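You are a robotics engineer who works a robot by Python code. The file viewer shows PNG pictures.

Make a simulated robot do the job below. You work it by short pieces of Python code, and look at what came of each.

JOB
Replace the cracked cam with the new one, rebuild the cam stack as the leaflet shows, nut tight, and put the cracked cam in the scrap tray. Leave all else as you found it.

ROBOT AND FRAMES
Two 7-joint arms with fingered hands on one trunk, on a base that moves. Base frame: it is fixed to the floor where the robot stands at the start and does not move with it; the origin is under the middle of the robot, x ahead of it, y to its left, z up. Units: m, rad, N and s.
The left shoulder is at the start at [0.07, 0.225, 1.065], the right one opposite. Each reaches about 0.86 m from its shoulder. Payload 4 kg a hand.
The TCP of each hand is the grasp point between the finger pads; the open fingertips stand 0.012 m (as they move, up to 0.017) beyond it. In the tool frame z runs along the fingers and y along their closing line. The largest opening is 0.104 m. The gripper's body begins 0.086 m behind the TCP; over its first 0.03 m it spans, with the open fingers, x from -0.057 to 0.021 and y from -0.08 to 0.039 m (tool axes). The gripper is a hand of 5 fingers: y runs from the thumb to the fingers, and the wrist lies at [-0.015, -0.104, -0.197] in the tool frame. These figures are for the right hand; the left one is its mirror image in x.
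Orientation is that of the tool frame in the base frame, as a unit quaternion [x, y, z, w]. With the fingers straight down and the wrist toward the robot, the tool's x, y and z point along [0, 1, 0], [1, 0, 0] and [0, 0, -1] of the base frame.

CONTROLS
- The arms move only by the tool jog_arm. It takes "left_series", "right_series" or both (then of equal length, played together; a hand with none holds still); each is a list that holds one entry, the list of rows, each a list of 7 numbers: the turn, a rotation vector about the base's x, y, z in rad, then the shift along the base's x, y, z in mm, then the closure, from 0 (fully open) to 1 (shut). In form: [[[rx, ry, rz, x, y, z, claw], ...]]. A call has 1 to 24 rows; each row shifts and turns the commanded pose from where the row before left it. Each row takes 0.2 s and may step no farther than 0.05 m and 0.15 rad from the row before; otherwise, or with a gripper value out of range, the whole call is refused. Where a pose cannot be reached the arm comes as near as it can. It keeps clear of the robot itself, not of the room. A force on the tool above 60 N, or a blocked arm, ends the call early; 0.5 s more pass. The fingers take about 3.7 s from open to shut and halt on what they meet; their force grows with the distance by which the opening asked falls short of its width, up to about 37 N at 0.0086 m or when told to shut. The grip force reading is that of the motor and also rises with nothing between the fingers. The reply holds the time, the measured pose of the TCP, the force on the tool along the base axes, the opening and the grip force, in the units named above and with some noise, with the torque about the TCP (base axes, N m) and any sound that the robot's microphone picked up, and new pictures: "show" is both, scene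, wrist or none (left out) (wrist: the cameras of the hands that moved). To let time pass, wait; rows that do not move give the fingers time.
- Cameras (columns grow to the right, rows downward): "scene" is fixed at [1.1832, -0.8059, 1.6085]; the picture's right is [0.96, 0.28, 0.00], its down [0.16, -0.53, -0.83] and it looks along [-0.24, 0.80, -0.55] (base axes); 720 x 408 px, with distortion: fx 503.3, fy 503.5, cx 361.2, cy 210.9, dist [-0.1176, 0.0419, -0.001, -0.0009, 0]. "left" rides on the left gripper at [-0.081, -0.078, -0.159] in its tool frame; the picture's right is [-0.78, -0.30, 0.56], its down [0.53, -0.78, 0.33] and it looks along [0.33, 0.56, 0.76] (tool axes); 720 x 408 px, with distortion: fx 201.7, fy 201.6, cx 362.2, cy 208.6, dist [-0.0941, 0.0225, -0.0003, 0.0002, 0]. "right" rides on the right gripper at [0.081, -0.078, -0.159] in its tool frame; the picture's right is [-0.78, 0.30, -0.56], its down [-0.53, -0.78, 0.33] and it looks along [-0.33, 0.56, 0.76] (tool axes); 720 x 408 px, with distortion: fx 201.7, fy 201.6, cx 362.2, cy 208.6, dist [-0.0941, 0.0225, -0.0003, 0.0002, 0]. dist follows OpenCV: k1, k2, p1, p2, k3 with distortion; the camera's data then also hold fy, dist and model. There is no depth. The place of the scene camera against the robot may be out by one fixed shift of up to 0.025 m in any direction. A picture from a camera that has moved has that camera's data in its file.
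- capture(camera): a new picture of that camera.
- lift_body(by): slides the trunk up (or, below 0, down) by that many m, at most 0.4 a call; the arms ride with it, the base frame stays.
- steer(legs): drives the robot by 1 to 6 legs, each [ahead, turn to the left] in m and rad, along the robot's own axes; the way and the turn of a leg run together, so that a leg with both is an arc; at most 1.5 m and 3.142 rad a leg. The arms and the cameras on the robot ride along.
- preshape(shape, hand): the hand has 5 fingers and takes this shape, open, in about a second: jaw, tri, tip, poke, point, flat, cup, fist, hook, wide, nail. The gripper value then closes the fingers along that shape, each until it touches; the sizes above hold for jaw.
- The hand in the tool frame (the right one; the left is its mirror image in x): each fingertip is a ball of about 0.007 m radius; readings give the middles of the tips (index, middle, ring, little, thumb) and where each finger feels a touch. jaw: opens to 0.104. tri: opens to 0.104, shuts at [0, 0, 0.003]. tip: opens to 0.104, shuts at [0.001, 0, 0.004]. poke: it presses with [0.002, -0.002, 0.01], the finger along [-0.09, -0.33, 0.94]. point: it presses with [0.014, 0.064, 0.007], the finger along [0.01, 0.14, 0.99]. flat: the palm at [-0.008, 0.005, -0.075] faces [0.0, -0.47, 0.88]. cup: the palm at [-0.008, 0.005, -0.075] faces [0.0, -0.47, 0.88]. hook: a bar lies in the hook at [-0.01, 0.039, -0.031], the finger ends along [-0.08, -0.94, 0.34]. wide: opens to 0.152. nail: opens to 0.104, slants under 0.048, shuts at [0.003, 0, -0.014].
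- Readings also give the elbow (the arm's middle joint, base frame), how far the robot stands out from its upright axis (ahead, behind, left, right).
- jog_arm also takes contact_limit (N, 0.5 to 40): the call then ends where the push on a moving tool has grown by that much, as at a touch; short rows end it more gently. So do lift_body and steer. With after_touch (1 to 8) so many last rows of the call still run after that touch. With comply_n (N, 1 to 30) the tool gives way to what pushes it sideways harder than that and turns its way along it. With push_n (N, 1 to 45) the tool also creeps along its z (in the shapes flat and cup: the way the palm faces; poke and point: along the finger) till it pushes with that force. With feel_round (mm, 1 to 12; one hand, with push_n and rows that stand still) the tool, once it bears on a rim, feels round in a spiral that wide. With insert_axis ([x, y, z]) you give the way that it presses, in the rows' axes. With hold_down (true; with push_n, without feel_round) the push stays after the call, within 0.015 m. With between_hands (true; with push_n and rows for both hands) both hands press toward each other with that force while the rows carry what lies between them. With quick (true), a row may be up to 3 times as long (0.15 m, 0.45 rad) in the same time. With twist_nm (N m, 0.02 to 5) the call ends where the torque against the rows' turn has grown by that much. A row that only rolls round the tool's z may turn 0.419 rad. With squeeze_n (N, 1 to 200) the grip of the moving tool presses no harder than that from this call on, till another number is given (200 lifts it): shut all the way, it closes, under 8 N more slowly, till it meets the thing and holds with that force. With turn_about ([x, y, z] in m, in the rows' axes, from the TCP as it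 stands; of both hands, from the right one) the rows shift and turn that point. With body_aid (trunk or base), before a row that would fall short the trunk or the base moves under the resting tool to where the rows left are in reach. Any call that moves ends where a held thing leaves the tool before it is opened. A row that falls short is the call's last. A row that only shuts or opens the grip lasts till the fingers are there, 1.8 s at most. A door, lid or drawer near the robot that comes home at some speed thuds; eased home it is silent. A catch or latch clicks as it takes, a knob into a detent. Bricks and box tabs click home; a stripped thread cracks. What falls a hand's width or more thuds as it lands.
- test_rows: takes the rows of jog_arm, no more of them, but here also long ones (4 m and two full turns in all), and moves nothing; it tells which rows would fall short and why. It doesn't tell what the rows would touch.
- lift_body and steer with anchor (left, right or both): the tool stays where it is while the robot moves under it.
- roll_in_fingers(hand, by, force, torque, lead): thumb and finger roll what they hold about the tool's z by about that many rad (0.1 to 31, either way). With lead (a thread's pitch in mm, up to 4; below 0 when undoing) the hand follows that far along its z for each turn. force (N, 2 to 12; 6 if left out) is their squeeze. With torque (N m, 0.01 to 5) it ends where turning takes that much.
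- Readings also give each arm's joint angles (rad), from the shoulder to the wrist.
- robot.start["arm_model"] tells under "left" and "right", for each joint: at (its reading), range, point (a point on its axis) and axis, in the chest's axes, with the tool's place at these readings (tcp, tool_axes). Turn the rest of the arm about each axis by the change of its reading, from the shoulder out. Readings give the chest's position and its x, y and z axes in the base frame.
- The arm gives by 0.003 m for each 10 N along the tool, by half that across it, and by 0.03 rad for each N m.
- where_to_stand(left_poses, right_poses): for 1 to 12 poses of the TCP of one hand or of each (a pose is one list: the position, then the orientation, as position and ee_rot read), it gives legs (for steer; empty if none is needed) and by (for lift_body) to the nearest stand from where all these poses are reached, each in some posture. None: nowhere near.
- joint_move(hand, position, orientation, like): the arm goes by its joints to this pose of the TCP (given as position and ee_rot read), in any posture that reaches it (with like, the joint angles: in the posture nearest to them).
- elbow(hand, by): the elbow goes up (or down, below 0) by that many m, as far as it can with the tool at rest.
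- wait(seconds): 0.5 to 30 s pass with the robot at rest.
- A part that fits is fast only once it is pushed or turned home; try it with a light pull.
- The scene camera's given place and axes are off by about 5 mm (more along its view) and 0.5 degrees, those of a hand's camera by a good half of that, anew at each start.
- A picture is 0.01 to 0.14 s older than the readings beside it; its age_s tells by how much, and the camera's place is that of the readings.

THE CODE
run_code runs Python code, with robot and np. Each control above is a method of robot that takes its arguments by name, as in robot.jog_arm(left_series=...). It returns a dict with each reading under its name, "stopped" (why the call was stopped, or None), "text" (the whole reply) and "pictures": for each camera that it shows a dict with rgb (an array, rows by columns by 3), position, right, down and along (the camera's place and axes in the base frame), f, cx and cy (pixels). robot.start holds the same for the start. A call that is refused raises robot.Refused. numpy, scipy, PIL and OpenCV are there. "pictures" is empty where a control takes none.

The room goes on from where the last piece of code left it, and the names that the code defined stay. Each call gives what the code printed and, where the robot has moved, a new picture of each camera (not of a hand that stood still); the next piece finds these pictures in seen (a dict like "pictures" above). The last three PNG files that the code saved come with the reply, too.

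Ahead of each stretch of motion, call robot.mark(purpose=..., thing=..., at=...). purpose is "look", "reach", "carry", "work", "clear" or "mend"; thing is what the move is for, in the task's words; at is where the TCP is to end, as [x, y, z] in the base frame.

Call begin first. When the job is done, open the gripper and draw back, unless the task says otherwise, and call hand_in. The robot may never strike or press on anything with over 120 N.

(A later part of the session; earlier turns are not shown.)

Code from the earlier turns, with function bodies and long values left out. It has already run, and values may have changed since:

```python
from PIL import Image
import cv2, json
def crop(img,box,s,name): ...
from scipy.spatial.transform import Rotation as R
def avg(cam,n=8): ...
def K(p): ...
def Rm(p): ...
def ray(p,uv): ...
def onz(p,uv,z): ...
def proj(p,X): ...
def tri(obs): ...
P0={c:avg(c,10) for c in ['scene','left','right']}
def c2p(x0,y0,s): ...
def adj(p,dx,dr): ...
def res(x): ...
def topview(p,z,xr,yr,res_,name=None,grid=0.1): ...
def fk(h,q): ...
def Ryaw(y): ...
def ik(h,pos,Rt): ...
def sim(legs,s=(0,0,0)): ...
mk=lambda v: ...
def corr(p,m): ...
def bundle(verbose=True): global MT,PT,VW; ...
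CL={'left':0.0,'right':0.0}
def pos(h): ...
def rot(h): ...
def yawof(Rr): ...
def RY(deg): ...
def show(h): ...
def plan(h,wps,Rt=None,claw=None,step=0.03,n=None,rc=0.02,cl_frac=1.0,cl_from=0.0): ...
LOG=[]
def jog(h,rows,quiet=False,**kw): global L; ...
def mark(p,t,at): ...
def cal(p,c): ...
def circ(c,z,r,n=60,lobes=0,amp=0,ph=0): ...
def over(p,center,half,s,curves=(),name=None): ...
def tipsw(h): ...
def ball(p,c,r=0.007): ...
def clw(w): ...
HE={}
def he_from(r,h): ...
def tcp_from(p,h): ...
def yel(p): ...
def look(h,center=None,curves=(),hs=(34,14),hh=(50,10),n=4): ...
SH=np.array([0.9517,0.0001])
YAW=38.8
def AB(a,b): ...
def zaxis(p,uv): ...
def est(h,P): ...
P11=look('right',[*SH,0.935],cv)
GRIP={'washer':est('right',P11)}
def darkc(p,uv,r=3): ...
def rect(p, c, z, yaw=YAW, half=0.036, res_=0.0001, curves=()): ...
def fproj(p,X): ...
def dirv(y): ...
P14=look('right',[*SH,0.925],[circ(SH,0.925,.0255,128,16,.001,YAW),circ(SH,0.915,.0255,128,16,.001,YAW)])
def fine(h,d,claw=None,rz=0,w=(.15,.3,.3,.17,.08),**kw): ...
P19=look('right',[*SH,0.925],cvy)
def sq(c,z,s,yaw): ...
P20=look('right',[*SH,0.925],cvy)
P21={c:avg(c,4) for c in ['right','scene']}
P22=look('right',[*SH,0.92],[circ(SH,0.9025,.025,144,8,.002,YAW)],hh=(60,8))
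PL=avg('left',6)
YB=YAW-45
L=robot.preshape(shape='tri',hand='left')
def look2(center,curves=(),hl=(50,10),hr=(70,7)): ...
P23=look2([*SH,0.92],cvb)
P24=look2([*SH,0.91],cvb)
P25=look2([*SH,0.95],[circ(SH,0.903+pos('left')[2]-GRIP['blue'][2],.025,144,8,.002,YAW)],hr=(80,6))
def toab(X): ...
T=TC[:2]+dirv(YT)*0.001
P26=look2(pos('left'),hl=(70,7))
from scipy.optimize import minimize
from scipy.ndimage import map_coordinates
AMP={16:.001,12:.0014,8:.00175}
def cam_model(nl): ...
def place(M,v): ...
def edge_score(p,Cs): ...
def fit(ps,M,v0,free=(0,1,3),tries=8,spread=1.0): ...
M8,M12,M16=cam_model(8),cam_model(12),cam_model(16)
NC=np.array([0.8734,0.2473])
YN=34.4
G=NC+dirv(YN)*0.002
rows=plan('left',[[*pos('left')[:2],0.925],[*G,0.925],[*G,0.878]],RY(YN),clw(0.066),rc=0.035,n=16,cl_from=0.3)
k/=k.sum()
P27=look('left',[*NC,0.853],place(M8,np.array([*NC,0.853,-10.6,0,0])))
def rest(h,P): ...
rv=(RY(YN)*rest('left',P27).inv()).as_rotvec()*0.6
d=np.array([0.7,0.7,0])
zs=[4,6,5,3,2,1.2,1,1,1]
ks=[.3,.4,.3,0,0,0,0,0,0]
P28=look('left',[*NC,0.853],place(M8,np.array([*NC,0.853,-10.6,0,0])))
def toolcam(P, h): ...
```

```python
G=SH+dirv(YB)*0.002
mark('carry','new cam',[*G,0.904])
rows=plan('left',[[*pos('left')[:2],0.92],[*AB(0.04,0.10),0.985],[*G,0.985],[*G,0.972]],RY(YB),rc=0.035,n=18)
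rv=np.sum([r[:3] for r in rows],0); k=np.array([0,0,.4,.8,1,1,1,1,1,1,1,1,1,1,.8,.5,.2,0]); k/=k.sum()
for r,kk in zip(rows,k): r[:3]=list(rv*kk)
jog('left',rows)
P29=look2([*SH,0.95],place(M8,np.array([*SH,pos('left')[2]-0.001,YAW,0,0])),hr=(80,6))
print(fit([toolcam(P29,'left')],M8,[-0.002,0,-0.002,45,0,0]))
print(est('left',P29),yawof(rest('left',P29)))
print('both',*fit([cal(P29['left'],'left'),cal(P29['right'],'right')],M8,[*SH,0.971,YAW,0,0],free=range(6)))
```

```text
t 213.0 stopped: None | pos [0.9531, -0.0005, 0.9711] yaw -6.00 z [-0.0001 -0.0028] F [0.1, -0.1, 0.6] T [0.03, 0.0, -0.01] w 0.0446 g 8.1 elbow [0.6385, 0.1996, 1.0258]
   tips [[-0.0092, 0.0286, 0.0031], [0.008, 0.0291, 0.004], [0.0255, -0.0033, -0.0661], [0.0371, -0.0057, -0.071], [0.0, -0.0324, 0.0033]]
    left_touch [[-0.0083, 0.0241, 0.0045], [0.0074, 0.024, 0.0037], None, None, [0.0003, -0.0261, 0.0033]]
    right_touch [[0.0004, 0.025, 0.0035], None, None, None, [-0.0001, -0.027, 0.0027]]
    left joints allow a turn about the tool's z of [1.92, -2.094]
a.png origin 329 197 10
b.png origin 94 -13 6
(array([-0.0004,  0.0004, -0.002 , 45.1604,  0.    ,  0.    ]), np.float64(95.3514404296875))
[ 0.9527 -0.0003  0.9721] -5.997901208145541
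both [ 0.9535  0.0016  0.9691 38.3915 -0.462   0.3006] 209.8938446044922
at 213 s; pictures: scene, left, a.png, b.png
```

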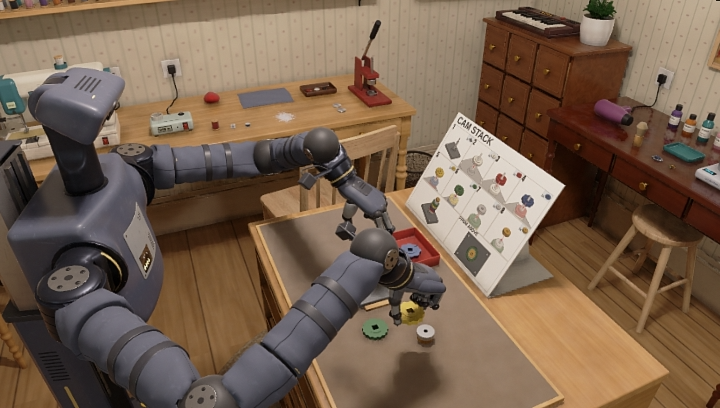

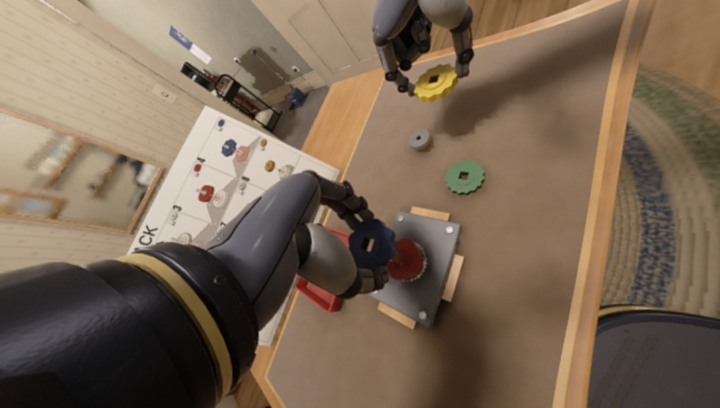

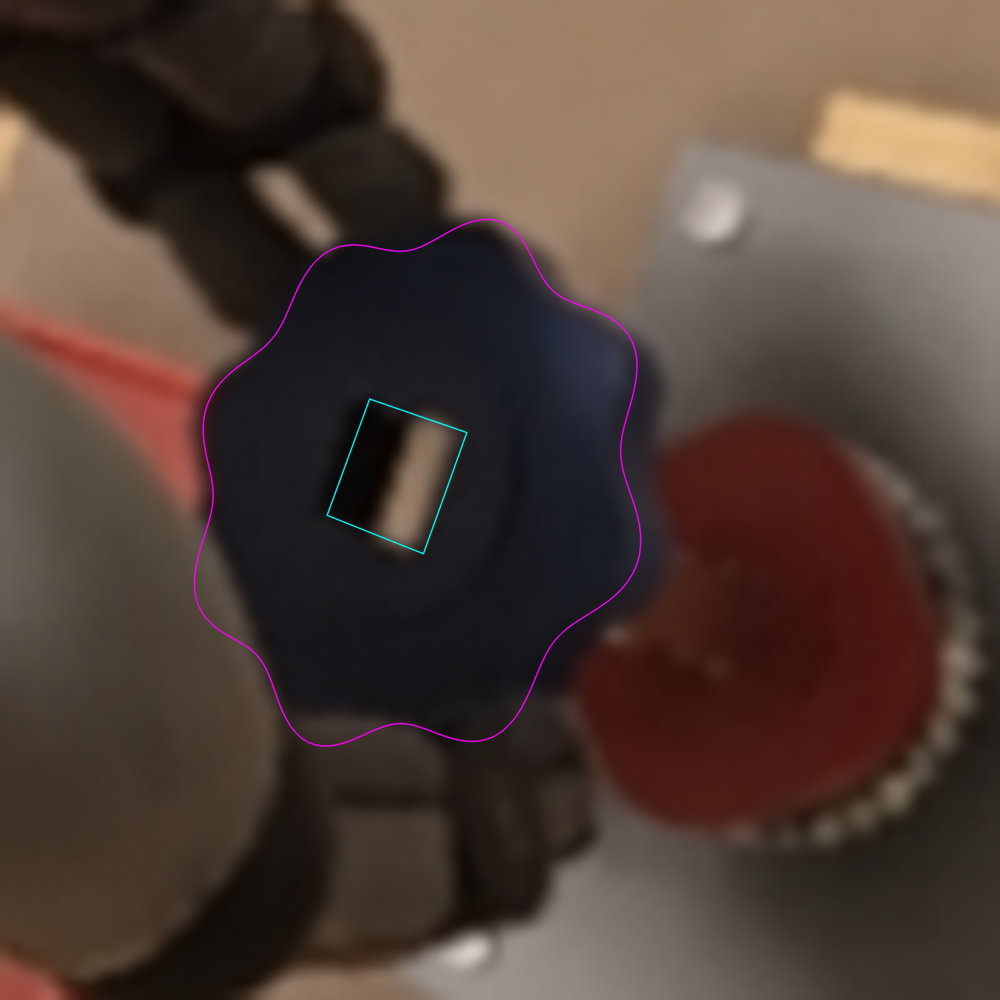

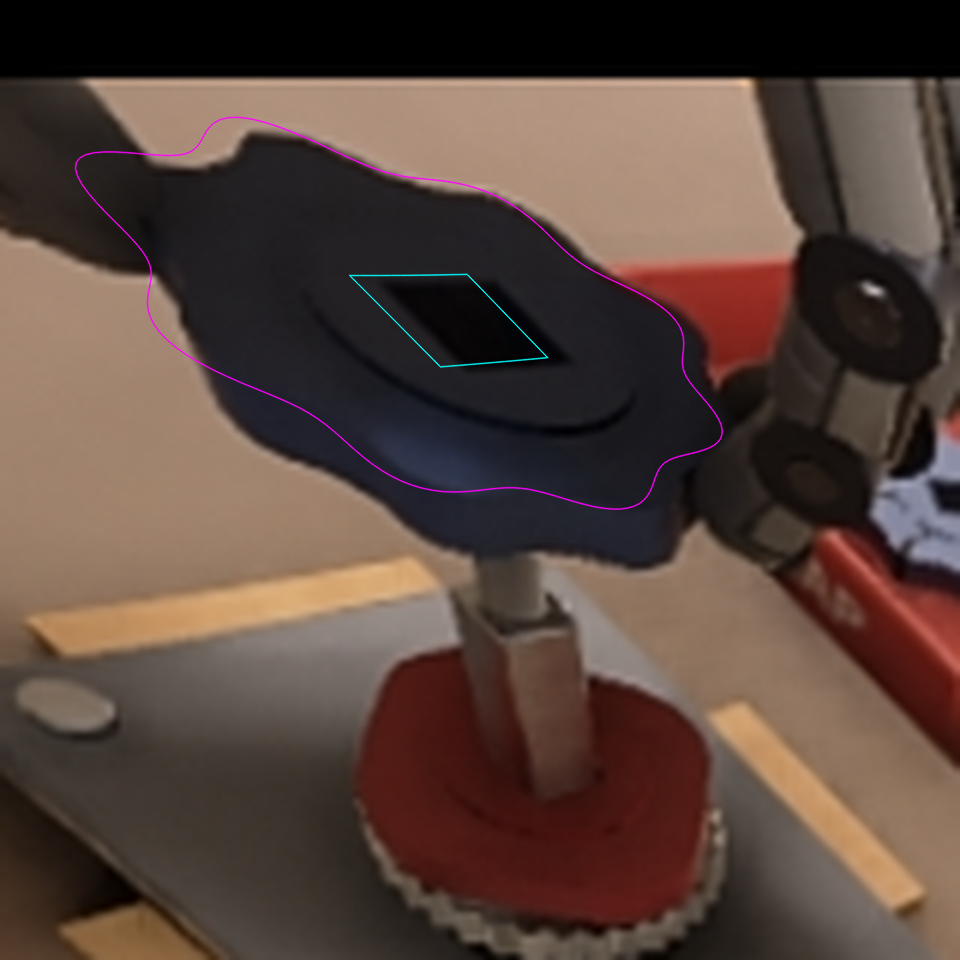

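```python
def down(h,dxy,zs,ks=(.5,.5),rz=0,**kw):
    ks=list(ks)+[0]*(len(zs)-len(ks))
    return jog(h,[[0,0,np.radians(rz)*k,dxy[0]*k,dxy[1]*k,-z,CL[h]] for z,k in zip(zs,ks)],**kw)
down('left',(-1.7,-1.0),[1.5,2.5,3,3,4,4,4,4,3,1],contact_limit=3)
P30=look2([*SH,0.93],place(M8,np.array([*SH,pos('left')[2]-0.003,YAW,0,0])),hr=(70,7))
print('both',*fit([cal(P30['left'],'left'),cal(P30['right'],'right')],M8,[*SH,pos('left')[2]-0.003,YAW,0,0],free=range(6)))
```

```text
t 215.2 stopped: None | pos [0.9515, -0.0026, 0.9421] yaw -6.00 z [-0.0001 -0.0028] F [0.8, -0.4, -0.6] T [-0.01, 0.01, -0.02] w 0.0446 g 7.9 elbow [0.6313, 0.2028, 1.0104]
   tips [[-0.0092, 0.0286, 0.0031], [0.008, 0.0291, 0.004], [0.0255, -0.0033, -0.0661], [0.0371, -0.0057, -0.071], [0.0, -0.0324, 0.0033]]
    left_touch [[-0.0088, 0.0239, 0.0039], [0.007, 0.0239, 0.004], None, None, [0.0002, -0.0257, 0.0038]]
    right_touch [[-0.0004, 0.0239, 0.0043], None, None, None, [0.001, -0.028, 0.0032]]
    left joints allow a turn about the tool's z of [1.92, -2.269]
a.png origin 321 197 10
b.png origin 108 15 7
both [ 0.9522 -0.0016  0.9418 38.6717 -1.1135 -0.2092] 186.59962463378906
at 215 s; pictures: scene, left, a.png, b.png
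```

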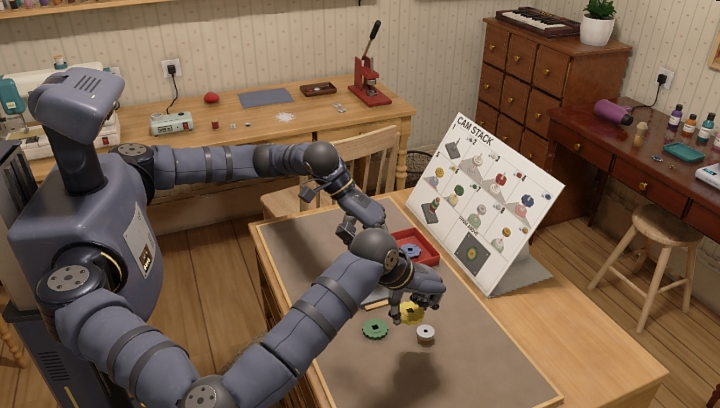

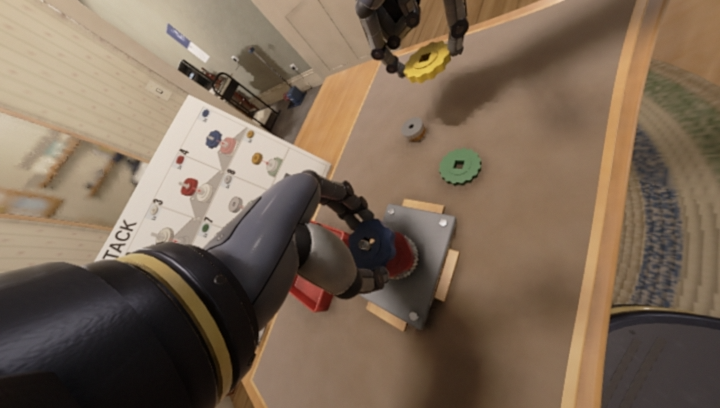

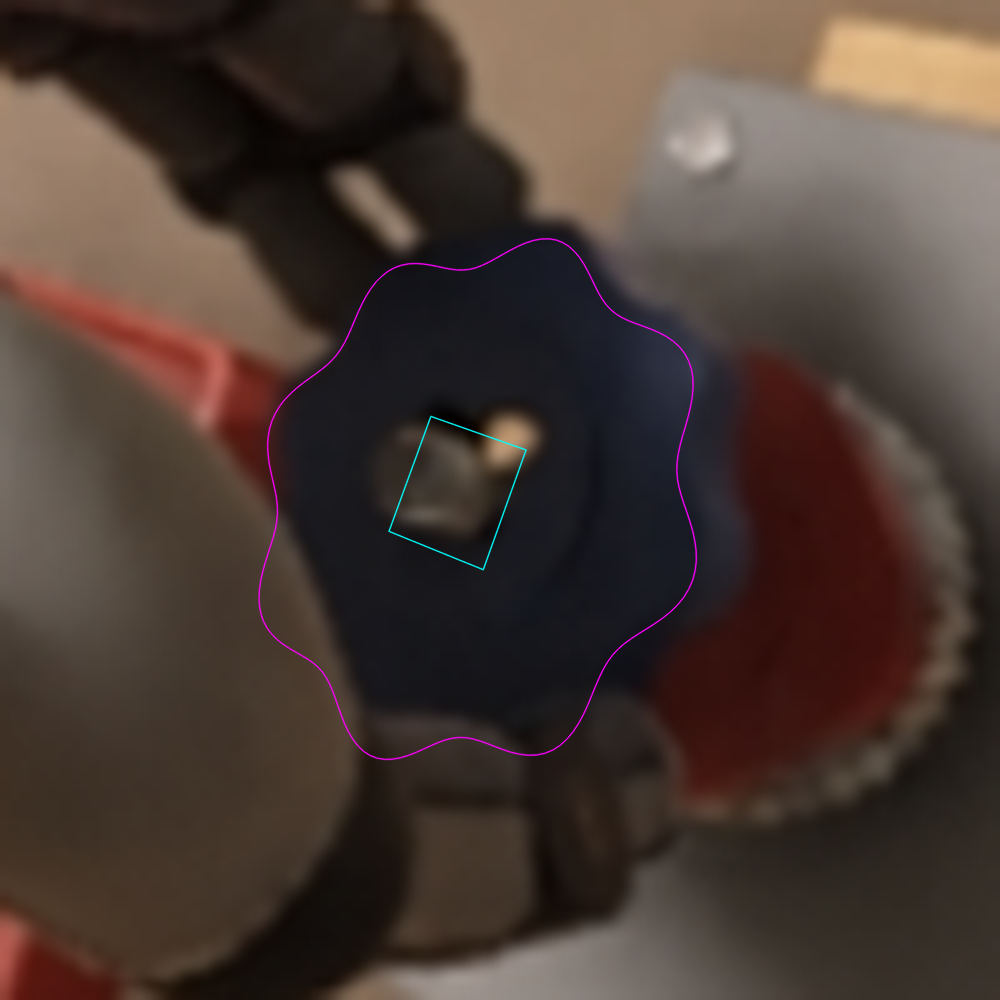

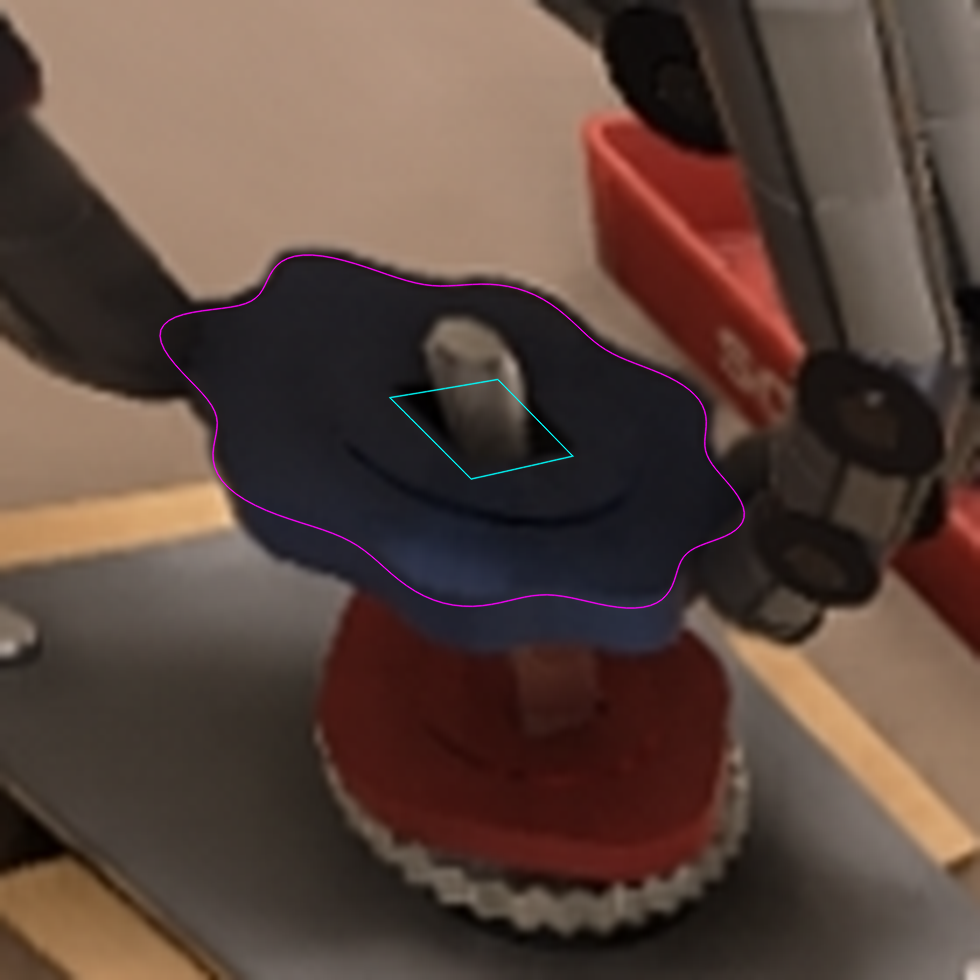

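```python
SCR=['screw_near_left','screw_far_left','screw_far_right','screw_near_right']
def reg(p,verbose=False):
    # refine one picture's pose on the rims of the plate's screw heads
    offs=[]
    for k in SCR:
        c=PT[k]; u=fproj(p,c)[0]
        if not(10<u[0]<710 and 10<u[1]<398): continue
        M=[circ([0,0],0,0.0048,32)]
        v,s=fit([p],M,[*c,0,0,0],free=(0,1),tries=4)
        offs.append((k,v[:3],s))
    if verbose: print([(k[6:],((v-PT[k])[:2]*1000).round(1),round(s,1)) for k,v,s in offs])
    return offs
e=est('left',P30); print(e,tcp_from(P30['left'],'left')[0])
for h in ['left','right']:
    p=cal(P30[h],h); print(h,*fit([p],M8,[*SH,e[2]-0.0012,YAW,0,0])); reg(p,True)
for h,P in [('left',P23),('right',P22),('right',P24)]:
    p=cal(P[h],h); print('ref',h,*fit([p],M8,[*SH,0.903,YAW,0,0])); reg(p,True)
a=[rect(cal(P30[h],h),SH,e[2],half=0.02,res_=0.00006) for h in ['left','right']]
Image.fromarray(np.clip(np.hstack(a).astype(float)*2,0,255).astype(np.uint8)).save('a.png')
```

```text
[ 0.9515 -0.003   0.9429] [ 0.9515 -0.0034  0.9437]
left [ 0.9511 -0.0028  0.9417 39.5923  0.      0.    ] 84.41387939453125
[('near_left', array([-0.6,  0.1]), np.float64(13.8)), ('far_left', array([-0.8,  2.6]), np.float64(12.1)), ('far_right', array([ 0.6, -0.2]), np.float64(8.2)), ('near_right', array([ 0.1, -0.6]), np.float64(10.7))]
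right [ 0.9524 -0.0015  0.9417 38.4635  0.      0.    ] 109.23384094238281
[('near_left', array([-0.4,  2.4]), np.float64(16.2)), ('far_left', array([1.5, 2.1]), np.float64(6.6)), ('far_right', array([0.3, 1.7]), np.float64(12.9)), ('near_right', array([0.1, 1.4]), np.float64(12.4))]
ref left [ 0.9519  0.0012  0.903  40.242   0.      0.    ] 81.5848388671875
[('near_left', array([1. , 2.2]), np.float64(15.1)), ('far_left', array([2.1, 0.4]), np.float64(7.1)), ('far_right', array([1.6, 2. ]), np.float64(9.5)), ('near_right', array([1.5, 1.6]), np.float64(11.2))]
ref right [ 0.952   0.0006  0.903  38.2808  0.      0.    ] 81.51396179199219
[('near_left', array([0.6, 0. ]), np.float64(9.3)), ('far_left', array([ 0.7, -1.2]), np.float64(7.2)), ('far_right', array([0.4, 1.9]), np.float64(11.7)), ('near_right', array([0.3, 1.6]), np.float64(12.1))]
ref right [ 0.9515  0.0007  0.903  38.0949  0.      0.    ] 87.98081970214844
[('near_left', array([-0.3,  2.2]), np.float64(17.6)), ('far_left', array([ 4.4, -0. ]), np.float64(15.1)), ('far_right', array([0.6, 1.8]), np.float64(12.1)), ('near_right', array([0.2, 1.3]), np.float64(12.7))]
at 215 s; pictures: a.png
```

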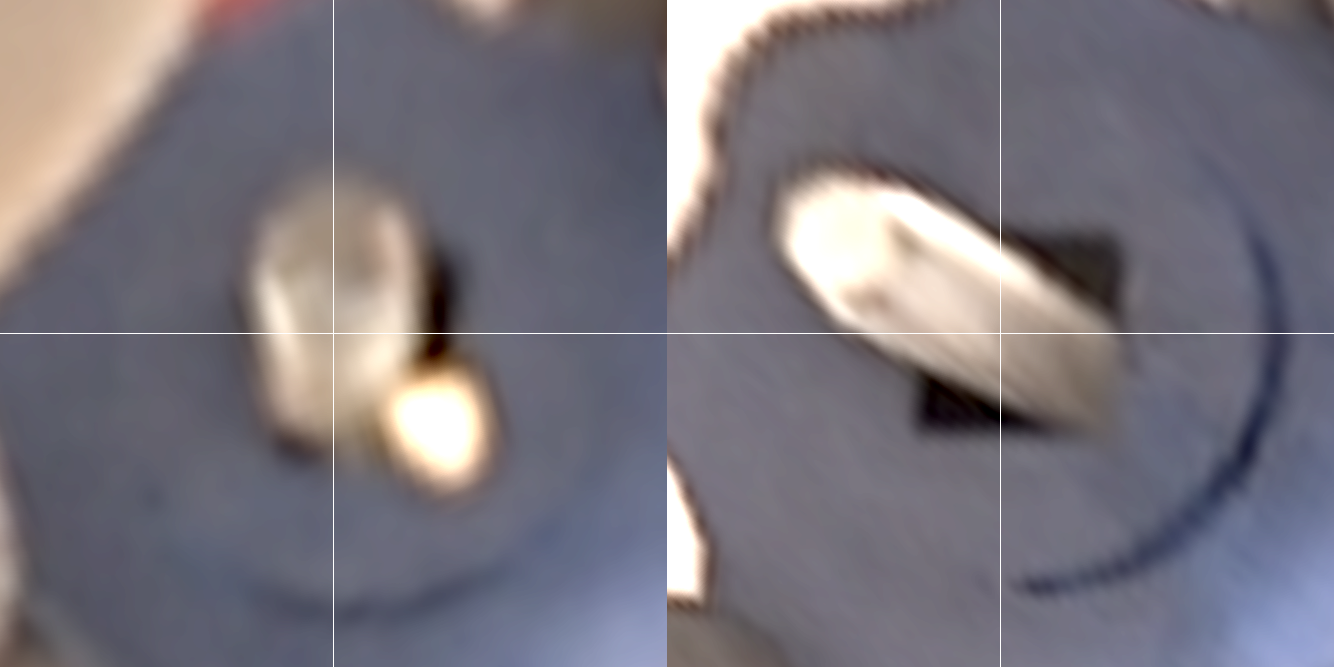

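```python
down('left',(-0.6,1.6),[0.5,1,1.5,1.5,1.5,1.5,1.5,2,3,4,4,4,4,3,2,1.5,1.5,1,1,1],contact_limit=3)
P31=look2([*SH,0.92],place(M8,np.array([*SH,pos('left')[2]-0.0012,YAW,0,0])),hr=(70,7))
print('both',*fit([cal(P31['left'],'left'),cal(P31['right'],'right')],M8,[*SH,pos('left')[2]-0.001,YAW,0,0],free=range(6)))
```

```text
t 220.0 stopped: stopped in row 20 (left hand): the force on the tool changed by as much as was asked; the commanded pose now lies on the row's line, as far along as the tool got | pos [0.95, -0.0005, 0.904] yaw -6.00 z [-0.0016 -0.0042] F [0.2, 0.2, 2.3] T [0.01, 0.02, 0.02] w 0.0447 g 7.8 elbow [0.6222, 0.2082, 0.9908]
   tips [[-0.0082, 0.0274, 0.0041], [0.0074, 0.029, 0.0031], [0.0255, -0.0033, -0.0661], [0.0371, -0.0057, -0.071], [0.0, -0.0324, 0.0033]]
    left_touch [[-0.0086, 0.0243, 0.0038], [0.0073, 0.0244, 0.0035], None, None, [-0.0004, -0.0269, 0.0029]]
    right_touch [[0.0003, 0.0235, 0.0042], None, None, None, [0.0002, -0.0271, 0.0028]]
    left joints allow a turn about the tool's z of [2.094, -2.443]
    stopped in row 20 (left hand) the force on the tool changed by as much as was asked; the commanded pose now lies on the row's line, as far along as the tool got
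a.png origin 308 188 10
b.png origin 110 24 7
both [ 0.9515  0.002   0.9015 39.1095  0.2857 -0.1342] 162.70706176757812
at 220 s; pictures: scene, left, a.png, b.png
```

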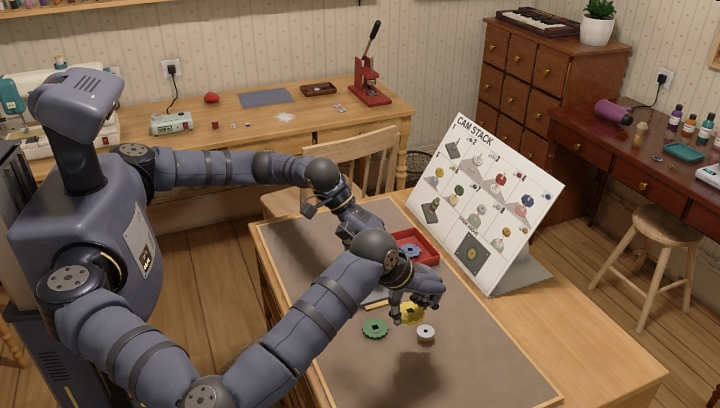

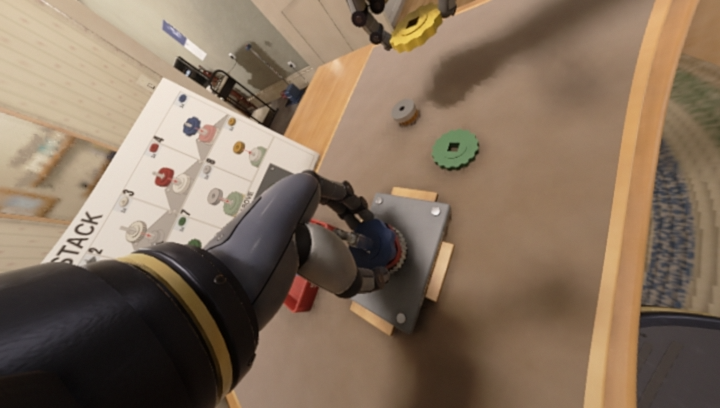

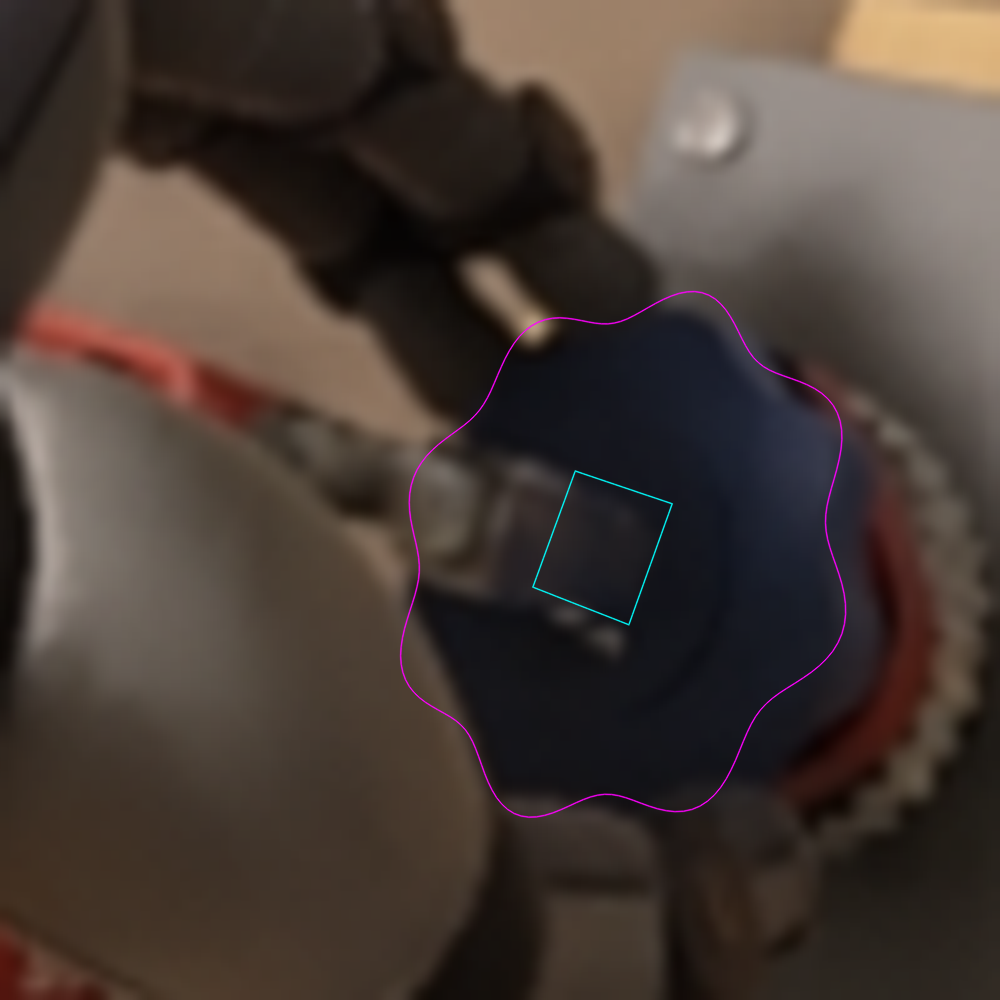

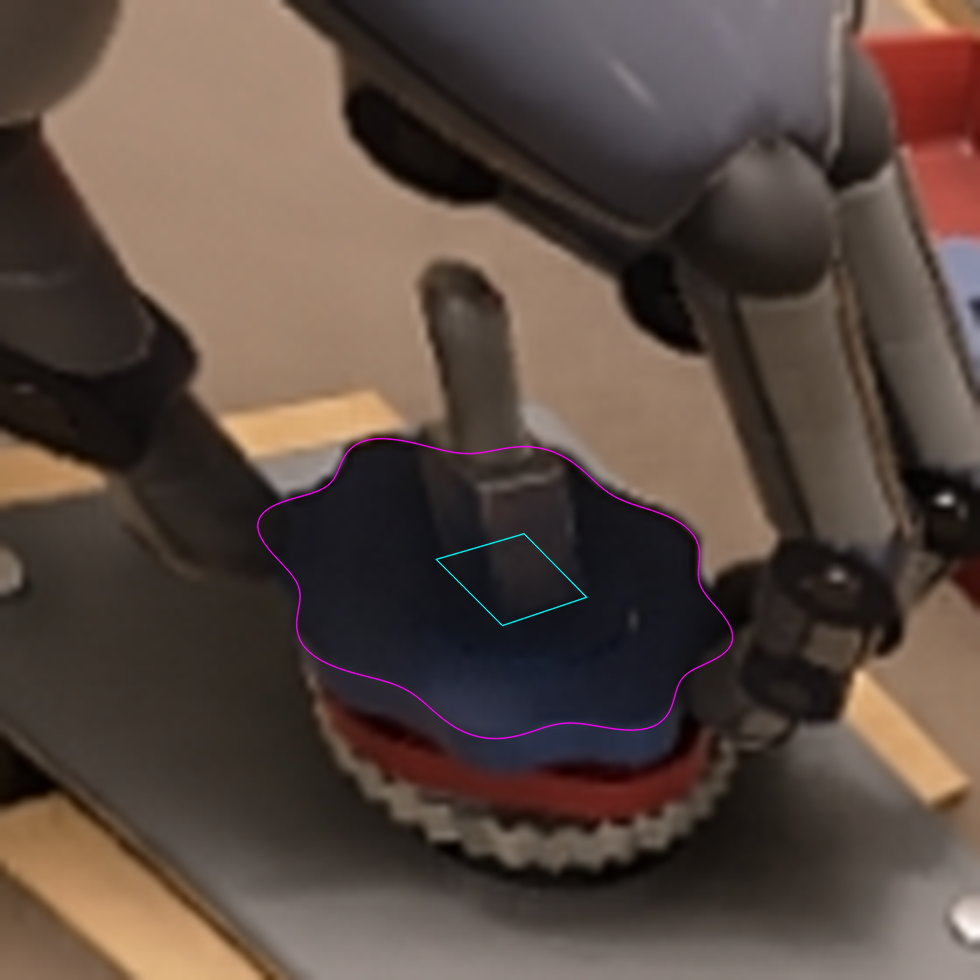

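```python
def virt(h,t,Rt):
    M=(Rt*HE[h][1]).as_matrix().T; p={k:P31[h][k] for k in ['f','fy','cx','cy','dist']}; p.update(position=np.array(t)+Rt.apply(HE[h][0]),right=M[0],down=M[1],along=M[2]); return p
WL=np.r_[AB(0.03,0.29),0.99]; YW=15
p=virt('left',WL,RY(YW)); print(toab(p['position']),fproj(p,[[*SH,0.975],[*SH,0.9]]))
mark('clear','new cam',WL)
jog('left',[[0,0,0,0,0,0,clw(0.064)]],quiet=True)
rows=plan('left',[[*pos('left')[:2],0.992],WL],RY(YW),clw(0.08),rc=0.025,n=16,cl_from=0.3)
rv=np.sum([r[:3] for r in rows],0); k=np.array([0,0,0,0,0,.5,1,1,1,1,1,1,1,.9,.6,.2]); k/=k.sum()
for r,kk in zip(rows,k): r[:3]=list(rv*kk)
t=robot.test_rows(left_series=[rows])['text']; print(t)
print((np.cumsum(np.array(rows)[:,3:6],0))[:8].round(0))
jog('left',rows)
P32=look2([*SH,0.92],place(M8,np.array([*SH,0.903,YAW,0,0])),hr=(60,8))
print(fit([cal(P32['right'],'right')],M8,[*SH,0.903,YAW,0,0]),fit([cal(P32['left'],'left')],M8,[*SH,0.903,YAW,0,0]))
for nm,P in [('on shaft',P20),('lifted',P21),('now',P32)]:
    print(nm,*fit([toolcam(P,'right')],M12,[-0.002,0,0,-15,0,0]))
```

```text
[-0.0741  0.2474  1.149 ] [[591.9571   4.7003]
 [565.0606  80.5986]]
every row is in reach
left fingertips at the last pose, as now bent (base frame): [[0.834, 0.247, 0.986], [0.829, 0.263, 0.986], [0.781, 0.268, 1.047], [0.776, 0.279, 1.053], [0.754, 0.235, 0.987]]
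[[  0.   0.  10.]
 [  0.   0.  25.]
 [  0.   0.  45.]
 [ -0.   0.  68.]
 [ -9.  13.  88.]
 [-24.  38.  88.]
 [-41.  63.  88.]
 [-57.  90.  88.]]
t 225.2 stopped: None | pos [0.7931, 0.2482, 0.9905] yaw 14.79 z [0.004  0.0019] F [0.6, -0.1, 0.6] T [0.0, -0.01, 0.0] w 0.0827 g 0.1 elbow [0.4381, 0.3104, 1.0223]
   tips [[-0.0095, 0.0473, 0.0038], [0.0078, 0.0464, 0.0044], [0.0247, -0.0067, -0.0553], [0.0364, -0.0079, -0.062], [0.0003, -0.0489, 0.003]]
    right_touch [[0.0001, 0.0241, 0.0038], None, None, None, [-0.0004, -0.0286, 0.0036]]
    left joints allow a turn about the tool's z of [2.618, -2.793]
a.png origin 523 13 10
b.png origin 120 34 8
(array([ 0.9521,  0.0002,  0.903 , 38.279 ,  0.    ,  0.    ]), np.float64(90.76036071777344)) (array([ 0.9493,  0.0016,  0.903 , 38.5957,  0.    ,  0.    ]), np.float64(87.71666717529297))
on shaft [ -0.0011   0.0024   0.     -14.4538   0.       0.    ] 110.13760375976562
lifted [ -0.0014   0.0025   0.     -14.648    0.       0.    ] 133.44129943847656
now [ -0.001    0.0024   0.     -14.9403   0.       0.    ] 130.7085723876953
at 225 s; pictures: scene, left, a.png, b.png
```

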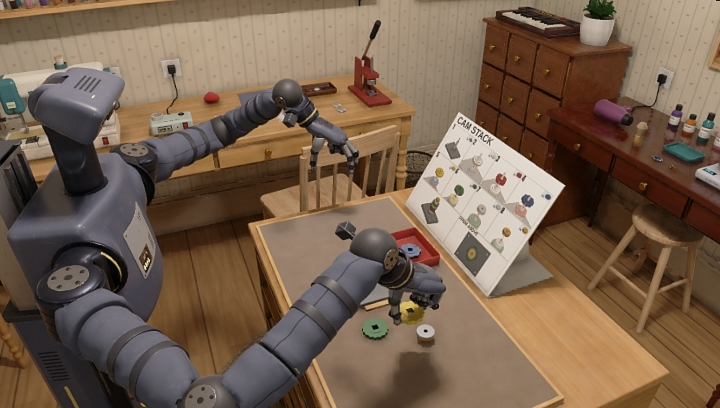

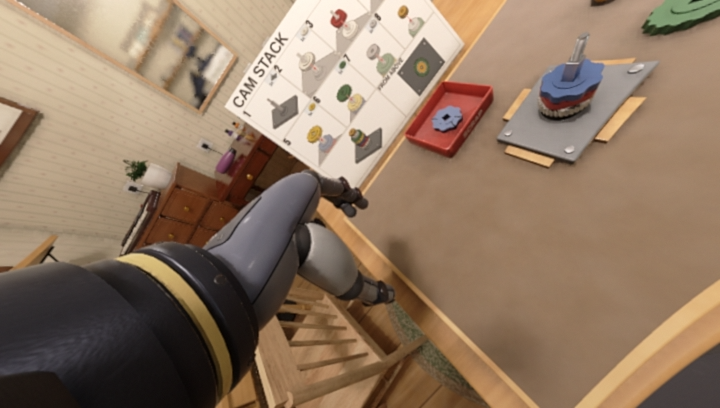

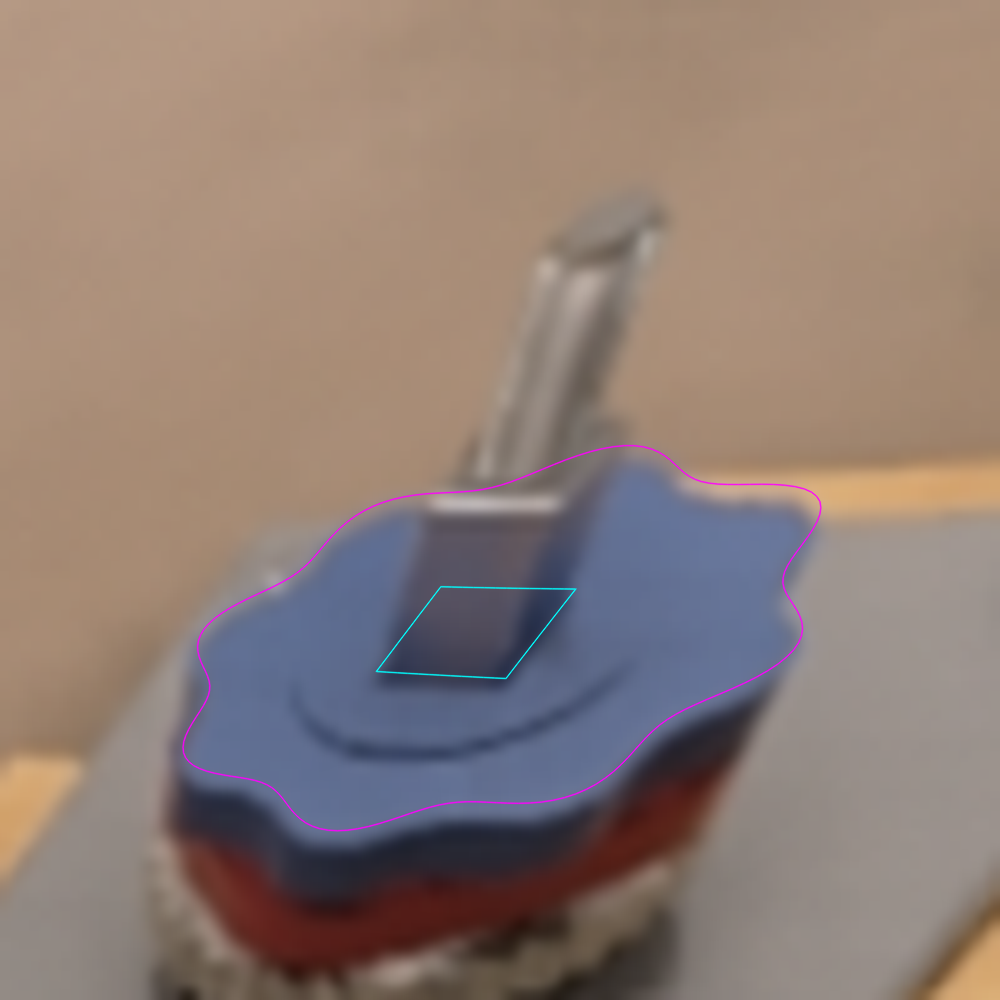

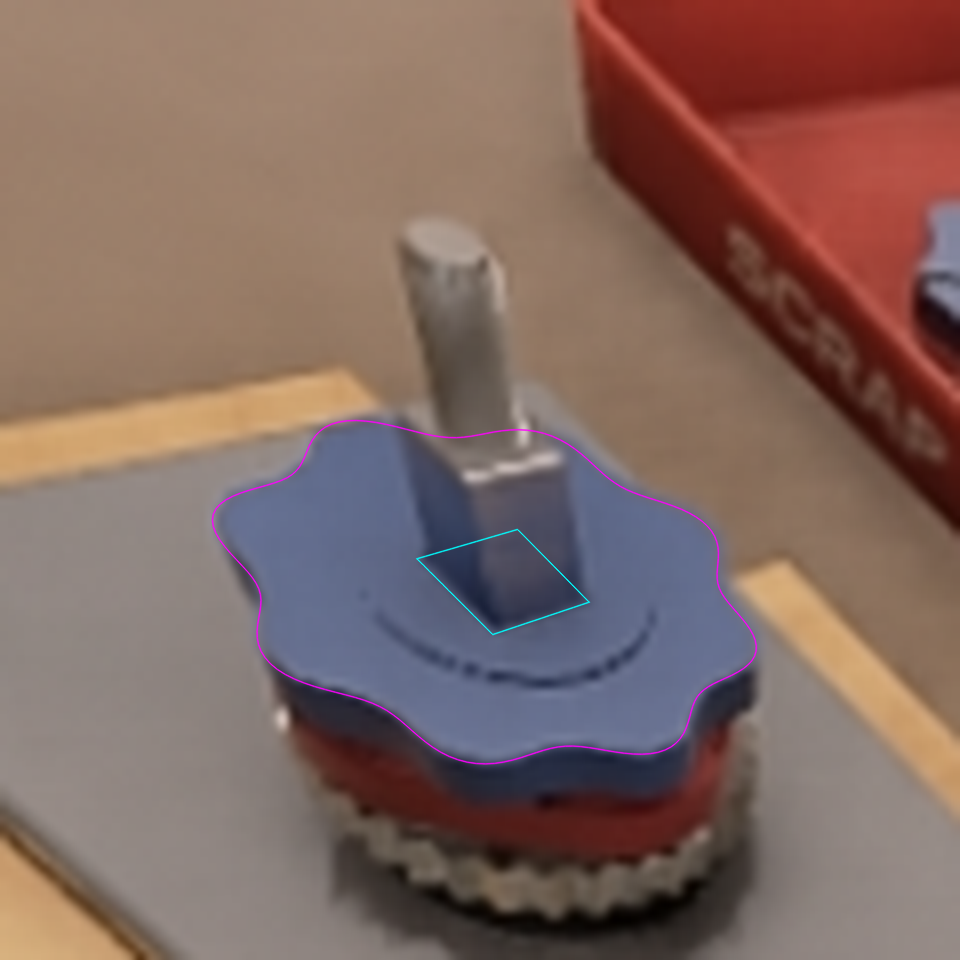

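```python
mark('carry','yellow cam',GRIP['yellow'])
last=[l for l in LOG if l[0]=='right'][-1][1]
jog('right',[[-v for v in r[:6]]+[1] for r in last[::-1]])
e=(pos('right')+tcp_from(robot.capture(camera='right')['pictures']['right'],'right')[0])/2; print(e,est('right',P21))
def calL(P): return adj(cal(P['left'],'left'),np.array([0.0024,-0.0015,0]),np.zeros(3))
def look3(center,curves=(),hl=(60,8),hr=(45,10)):
    P={c:avg(c,4) for c in ['left','right','scene']}; P['L']=L
    # the left hand stands still: keep one pose for its camera
    for a in ['position','right','down','along']: P['left'][a]=P32['left'][a]
    over(calL(P),np.array(center),*hl,list(curves),'a.png'); over(cal(P['right'],'right'),np.array(center),*hr,list(curves),'b.png'); over(cal(P['scene'],'scene'),np.array(center),30,15,list(curves),'c.png')
    return P
if np.linalg.norm(e[:2]-est('right',P21)[:2])<0.0018:
    down('right',(0,0),[2,3,4,4,4,4,4,4,2],contact_limit=3)
P33=look3([*SH,0.93],place(M12,np.array([*SH,pos('right')[2],YAW,0,0])))
e=est('right',P33); print(e)
for p in [calL(P33),cal(P33['right'],'right')]: print(*fit([p],M12,[*SH,e[2],YAW,0,0]))
```

```text
t 227.9 stopped: None | pos [0.9508, 0.0037, 0.9752] yaw 53.38 z [ 0.     -0.0063] F [0.6, -0.3, -0.3] T [-0.01, 0.05, 0.0] w 0.0447 g 6.9 elbow [0.9162, -0.385, 1.0806]
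   tips [[0.0006, 0.028, 0.0039], [-0.0094, -0.0018, -0.0594], [-0.0258, -0.0038, -0.0663], [-0.0365, -0.0053, -0.0719], [-0.0003, -0.0324, 0.0032]]
    right_touch [[0.0002, 0.0238, 0.0041], None, None, None, [0.0, -0.0281, 0.0025]]
    right joints allow a turn about the tool's z of [2.269, -1.92]
[0.9516 0.0033 0.9743] [0.9522 0.0002 0.9729]
a.png origin 515 -2 8
b.png origin 293 212 10
c.png origin 333 224 15
[0.9516 0.0033 0.9743]
[ 0.9527  0.0024  0.9743 40.9344  0.      0.    ] 89.9000244140625
[ 0.9492  0.0036  0.9743 38.6482  0.      0.    ] 140.27154541015625
at 228 s; pictures: scene, right, a.png, b.png, c.png
```

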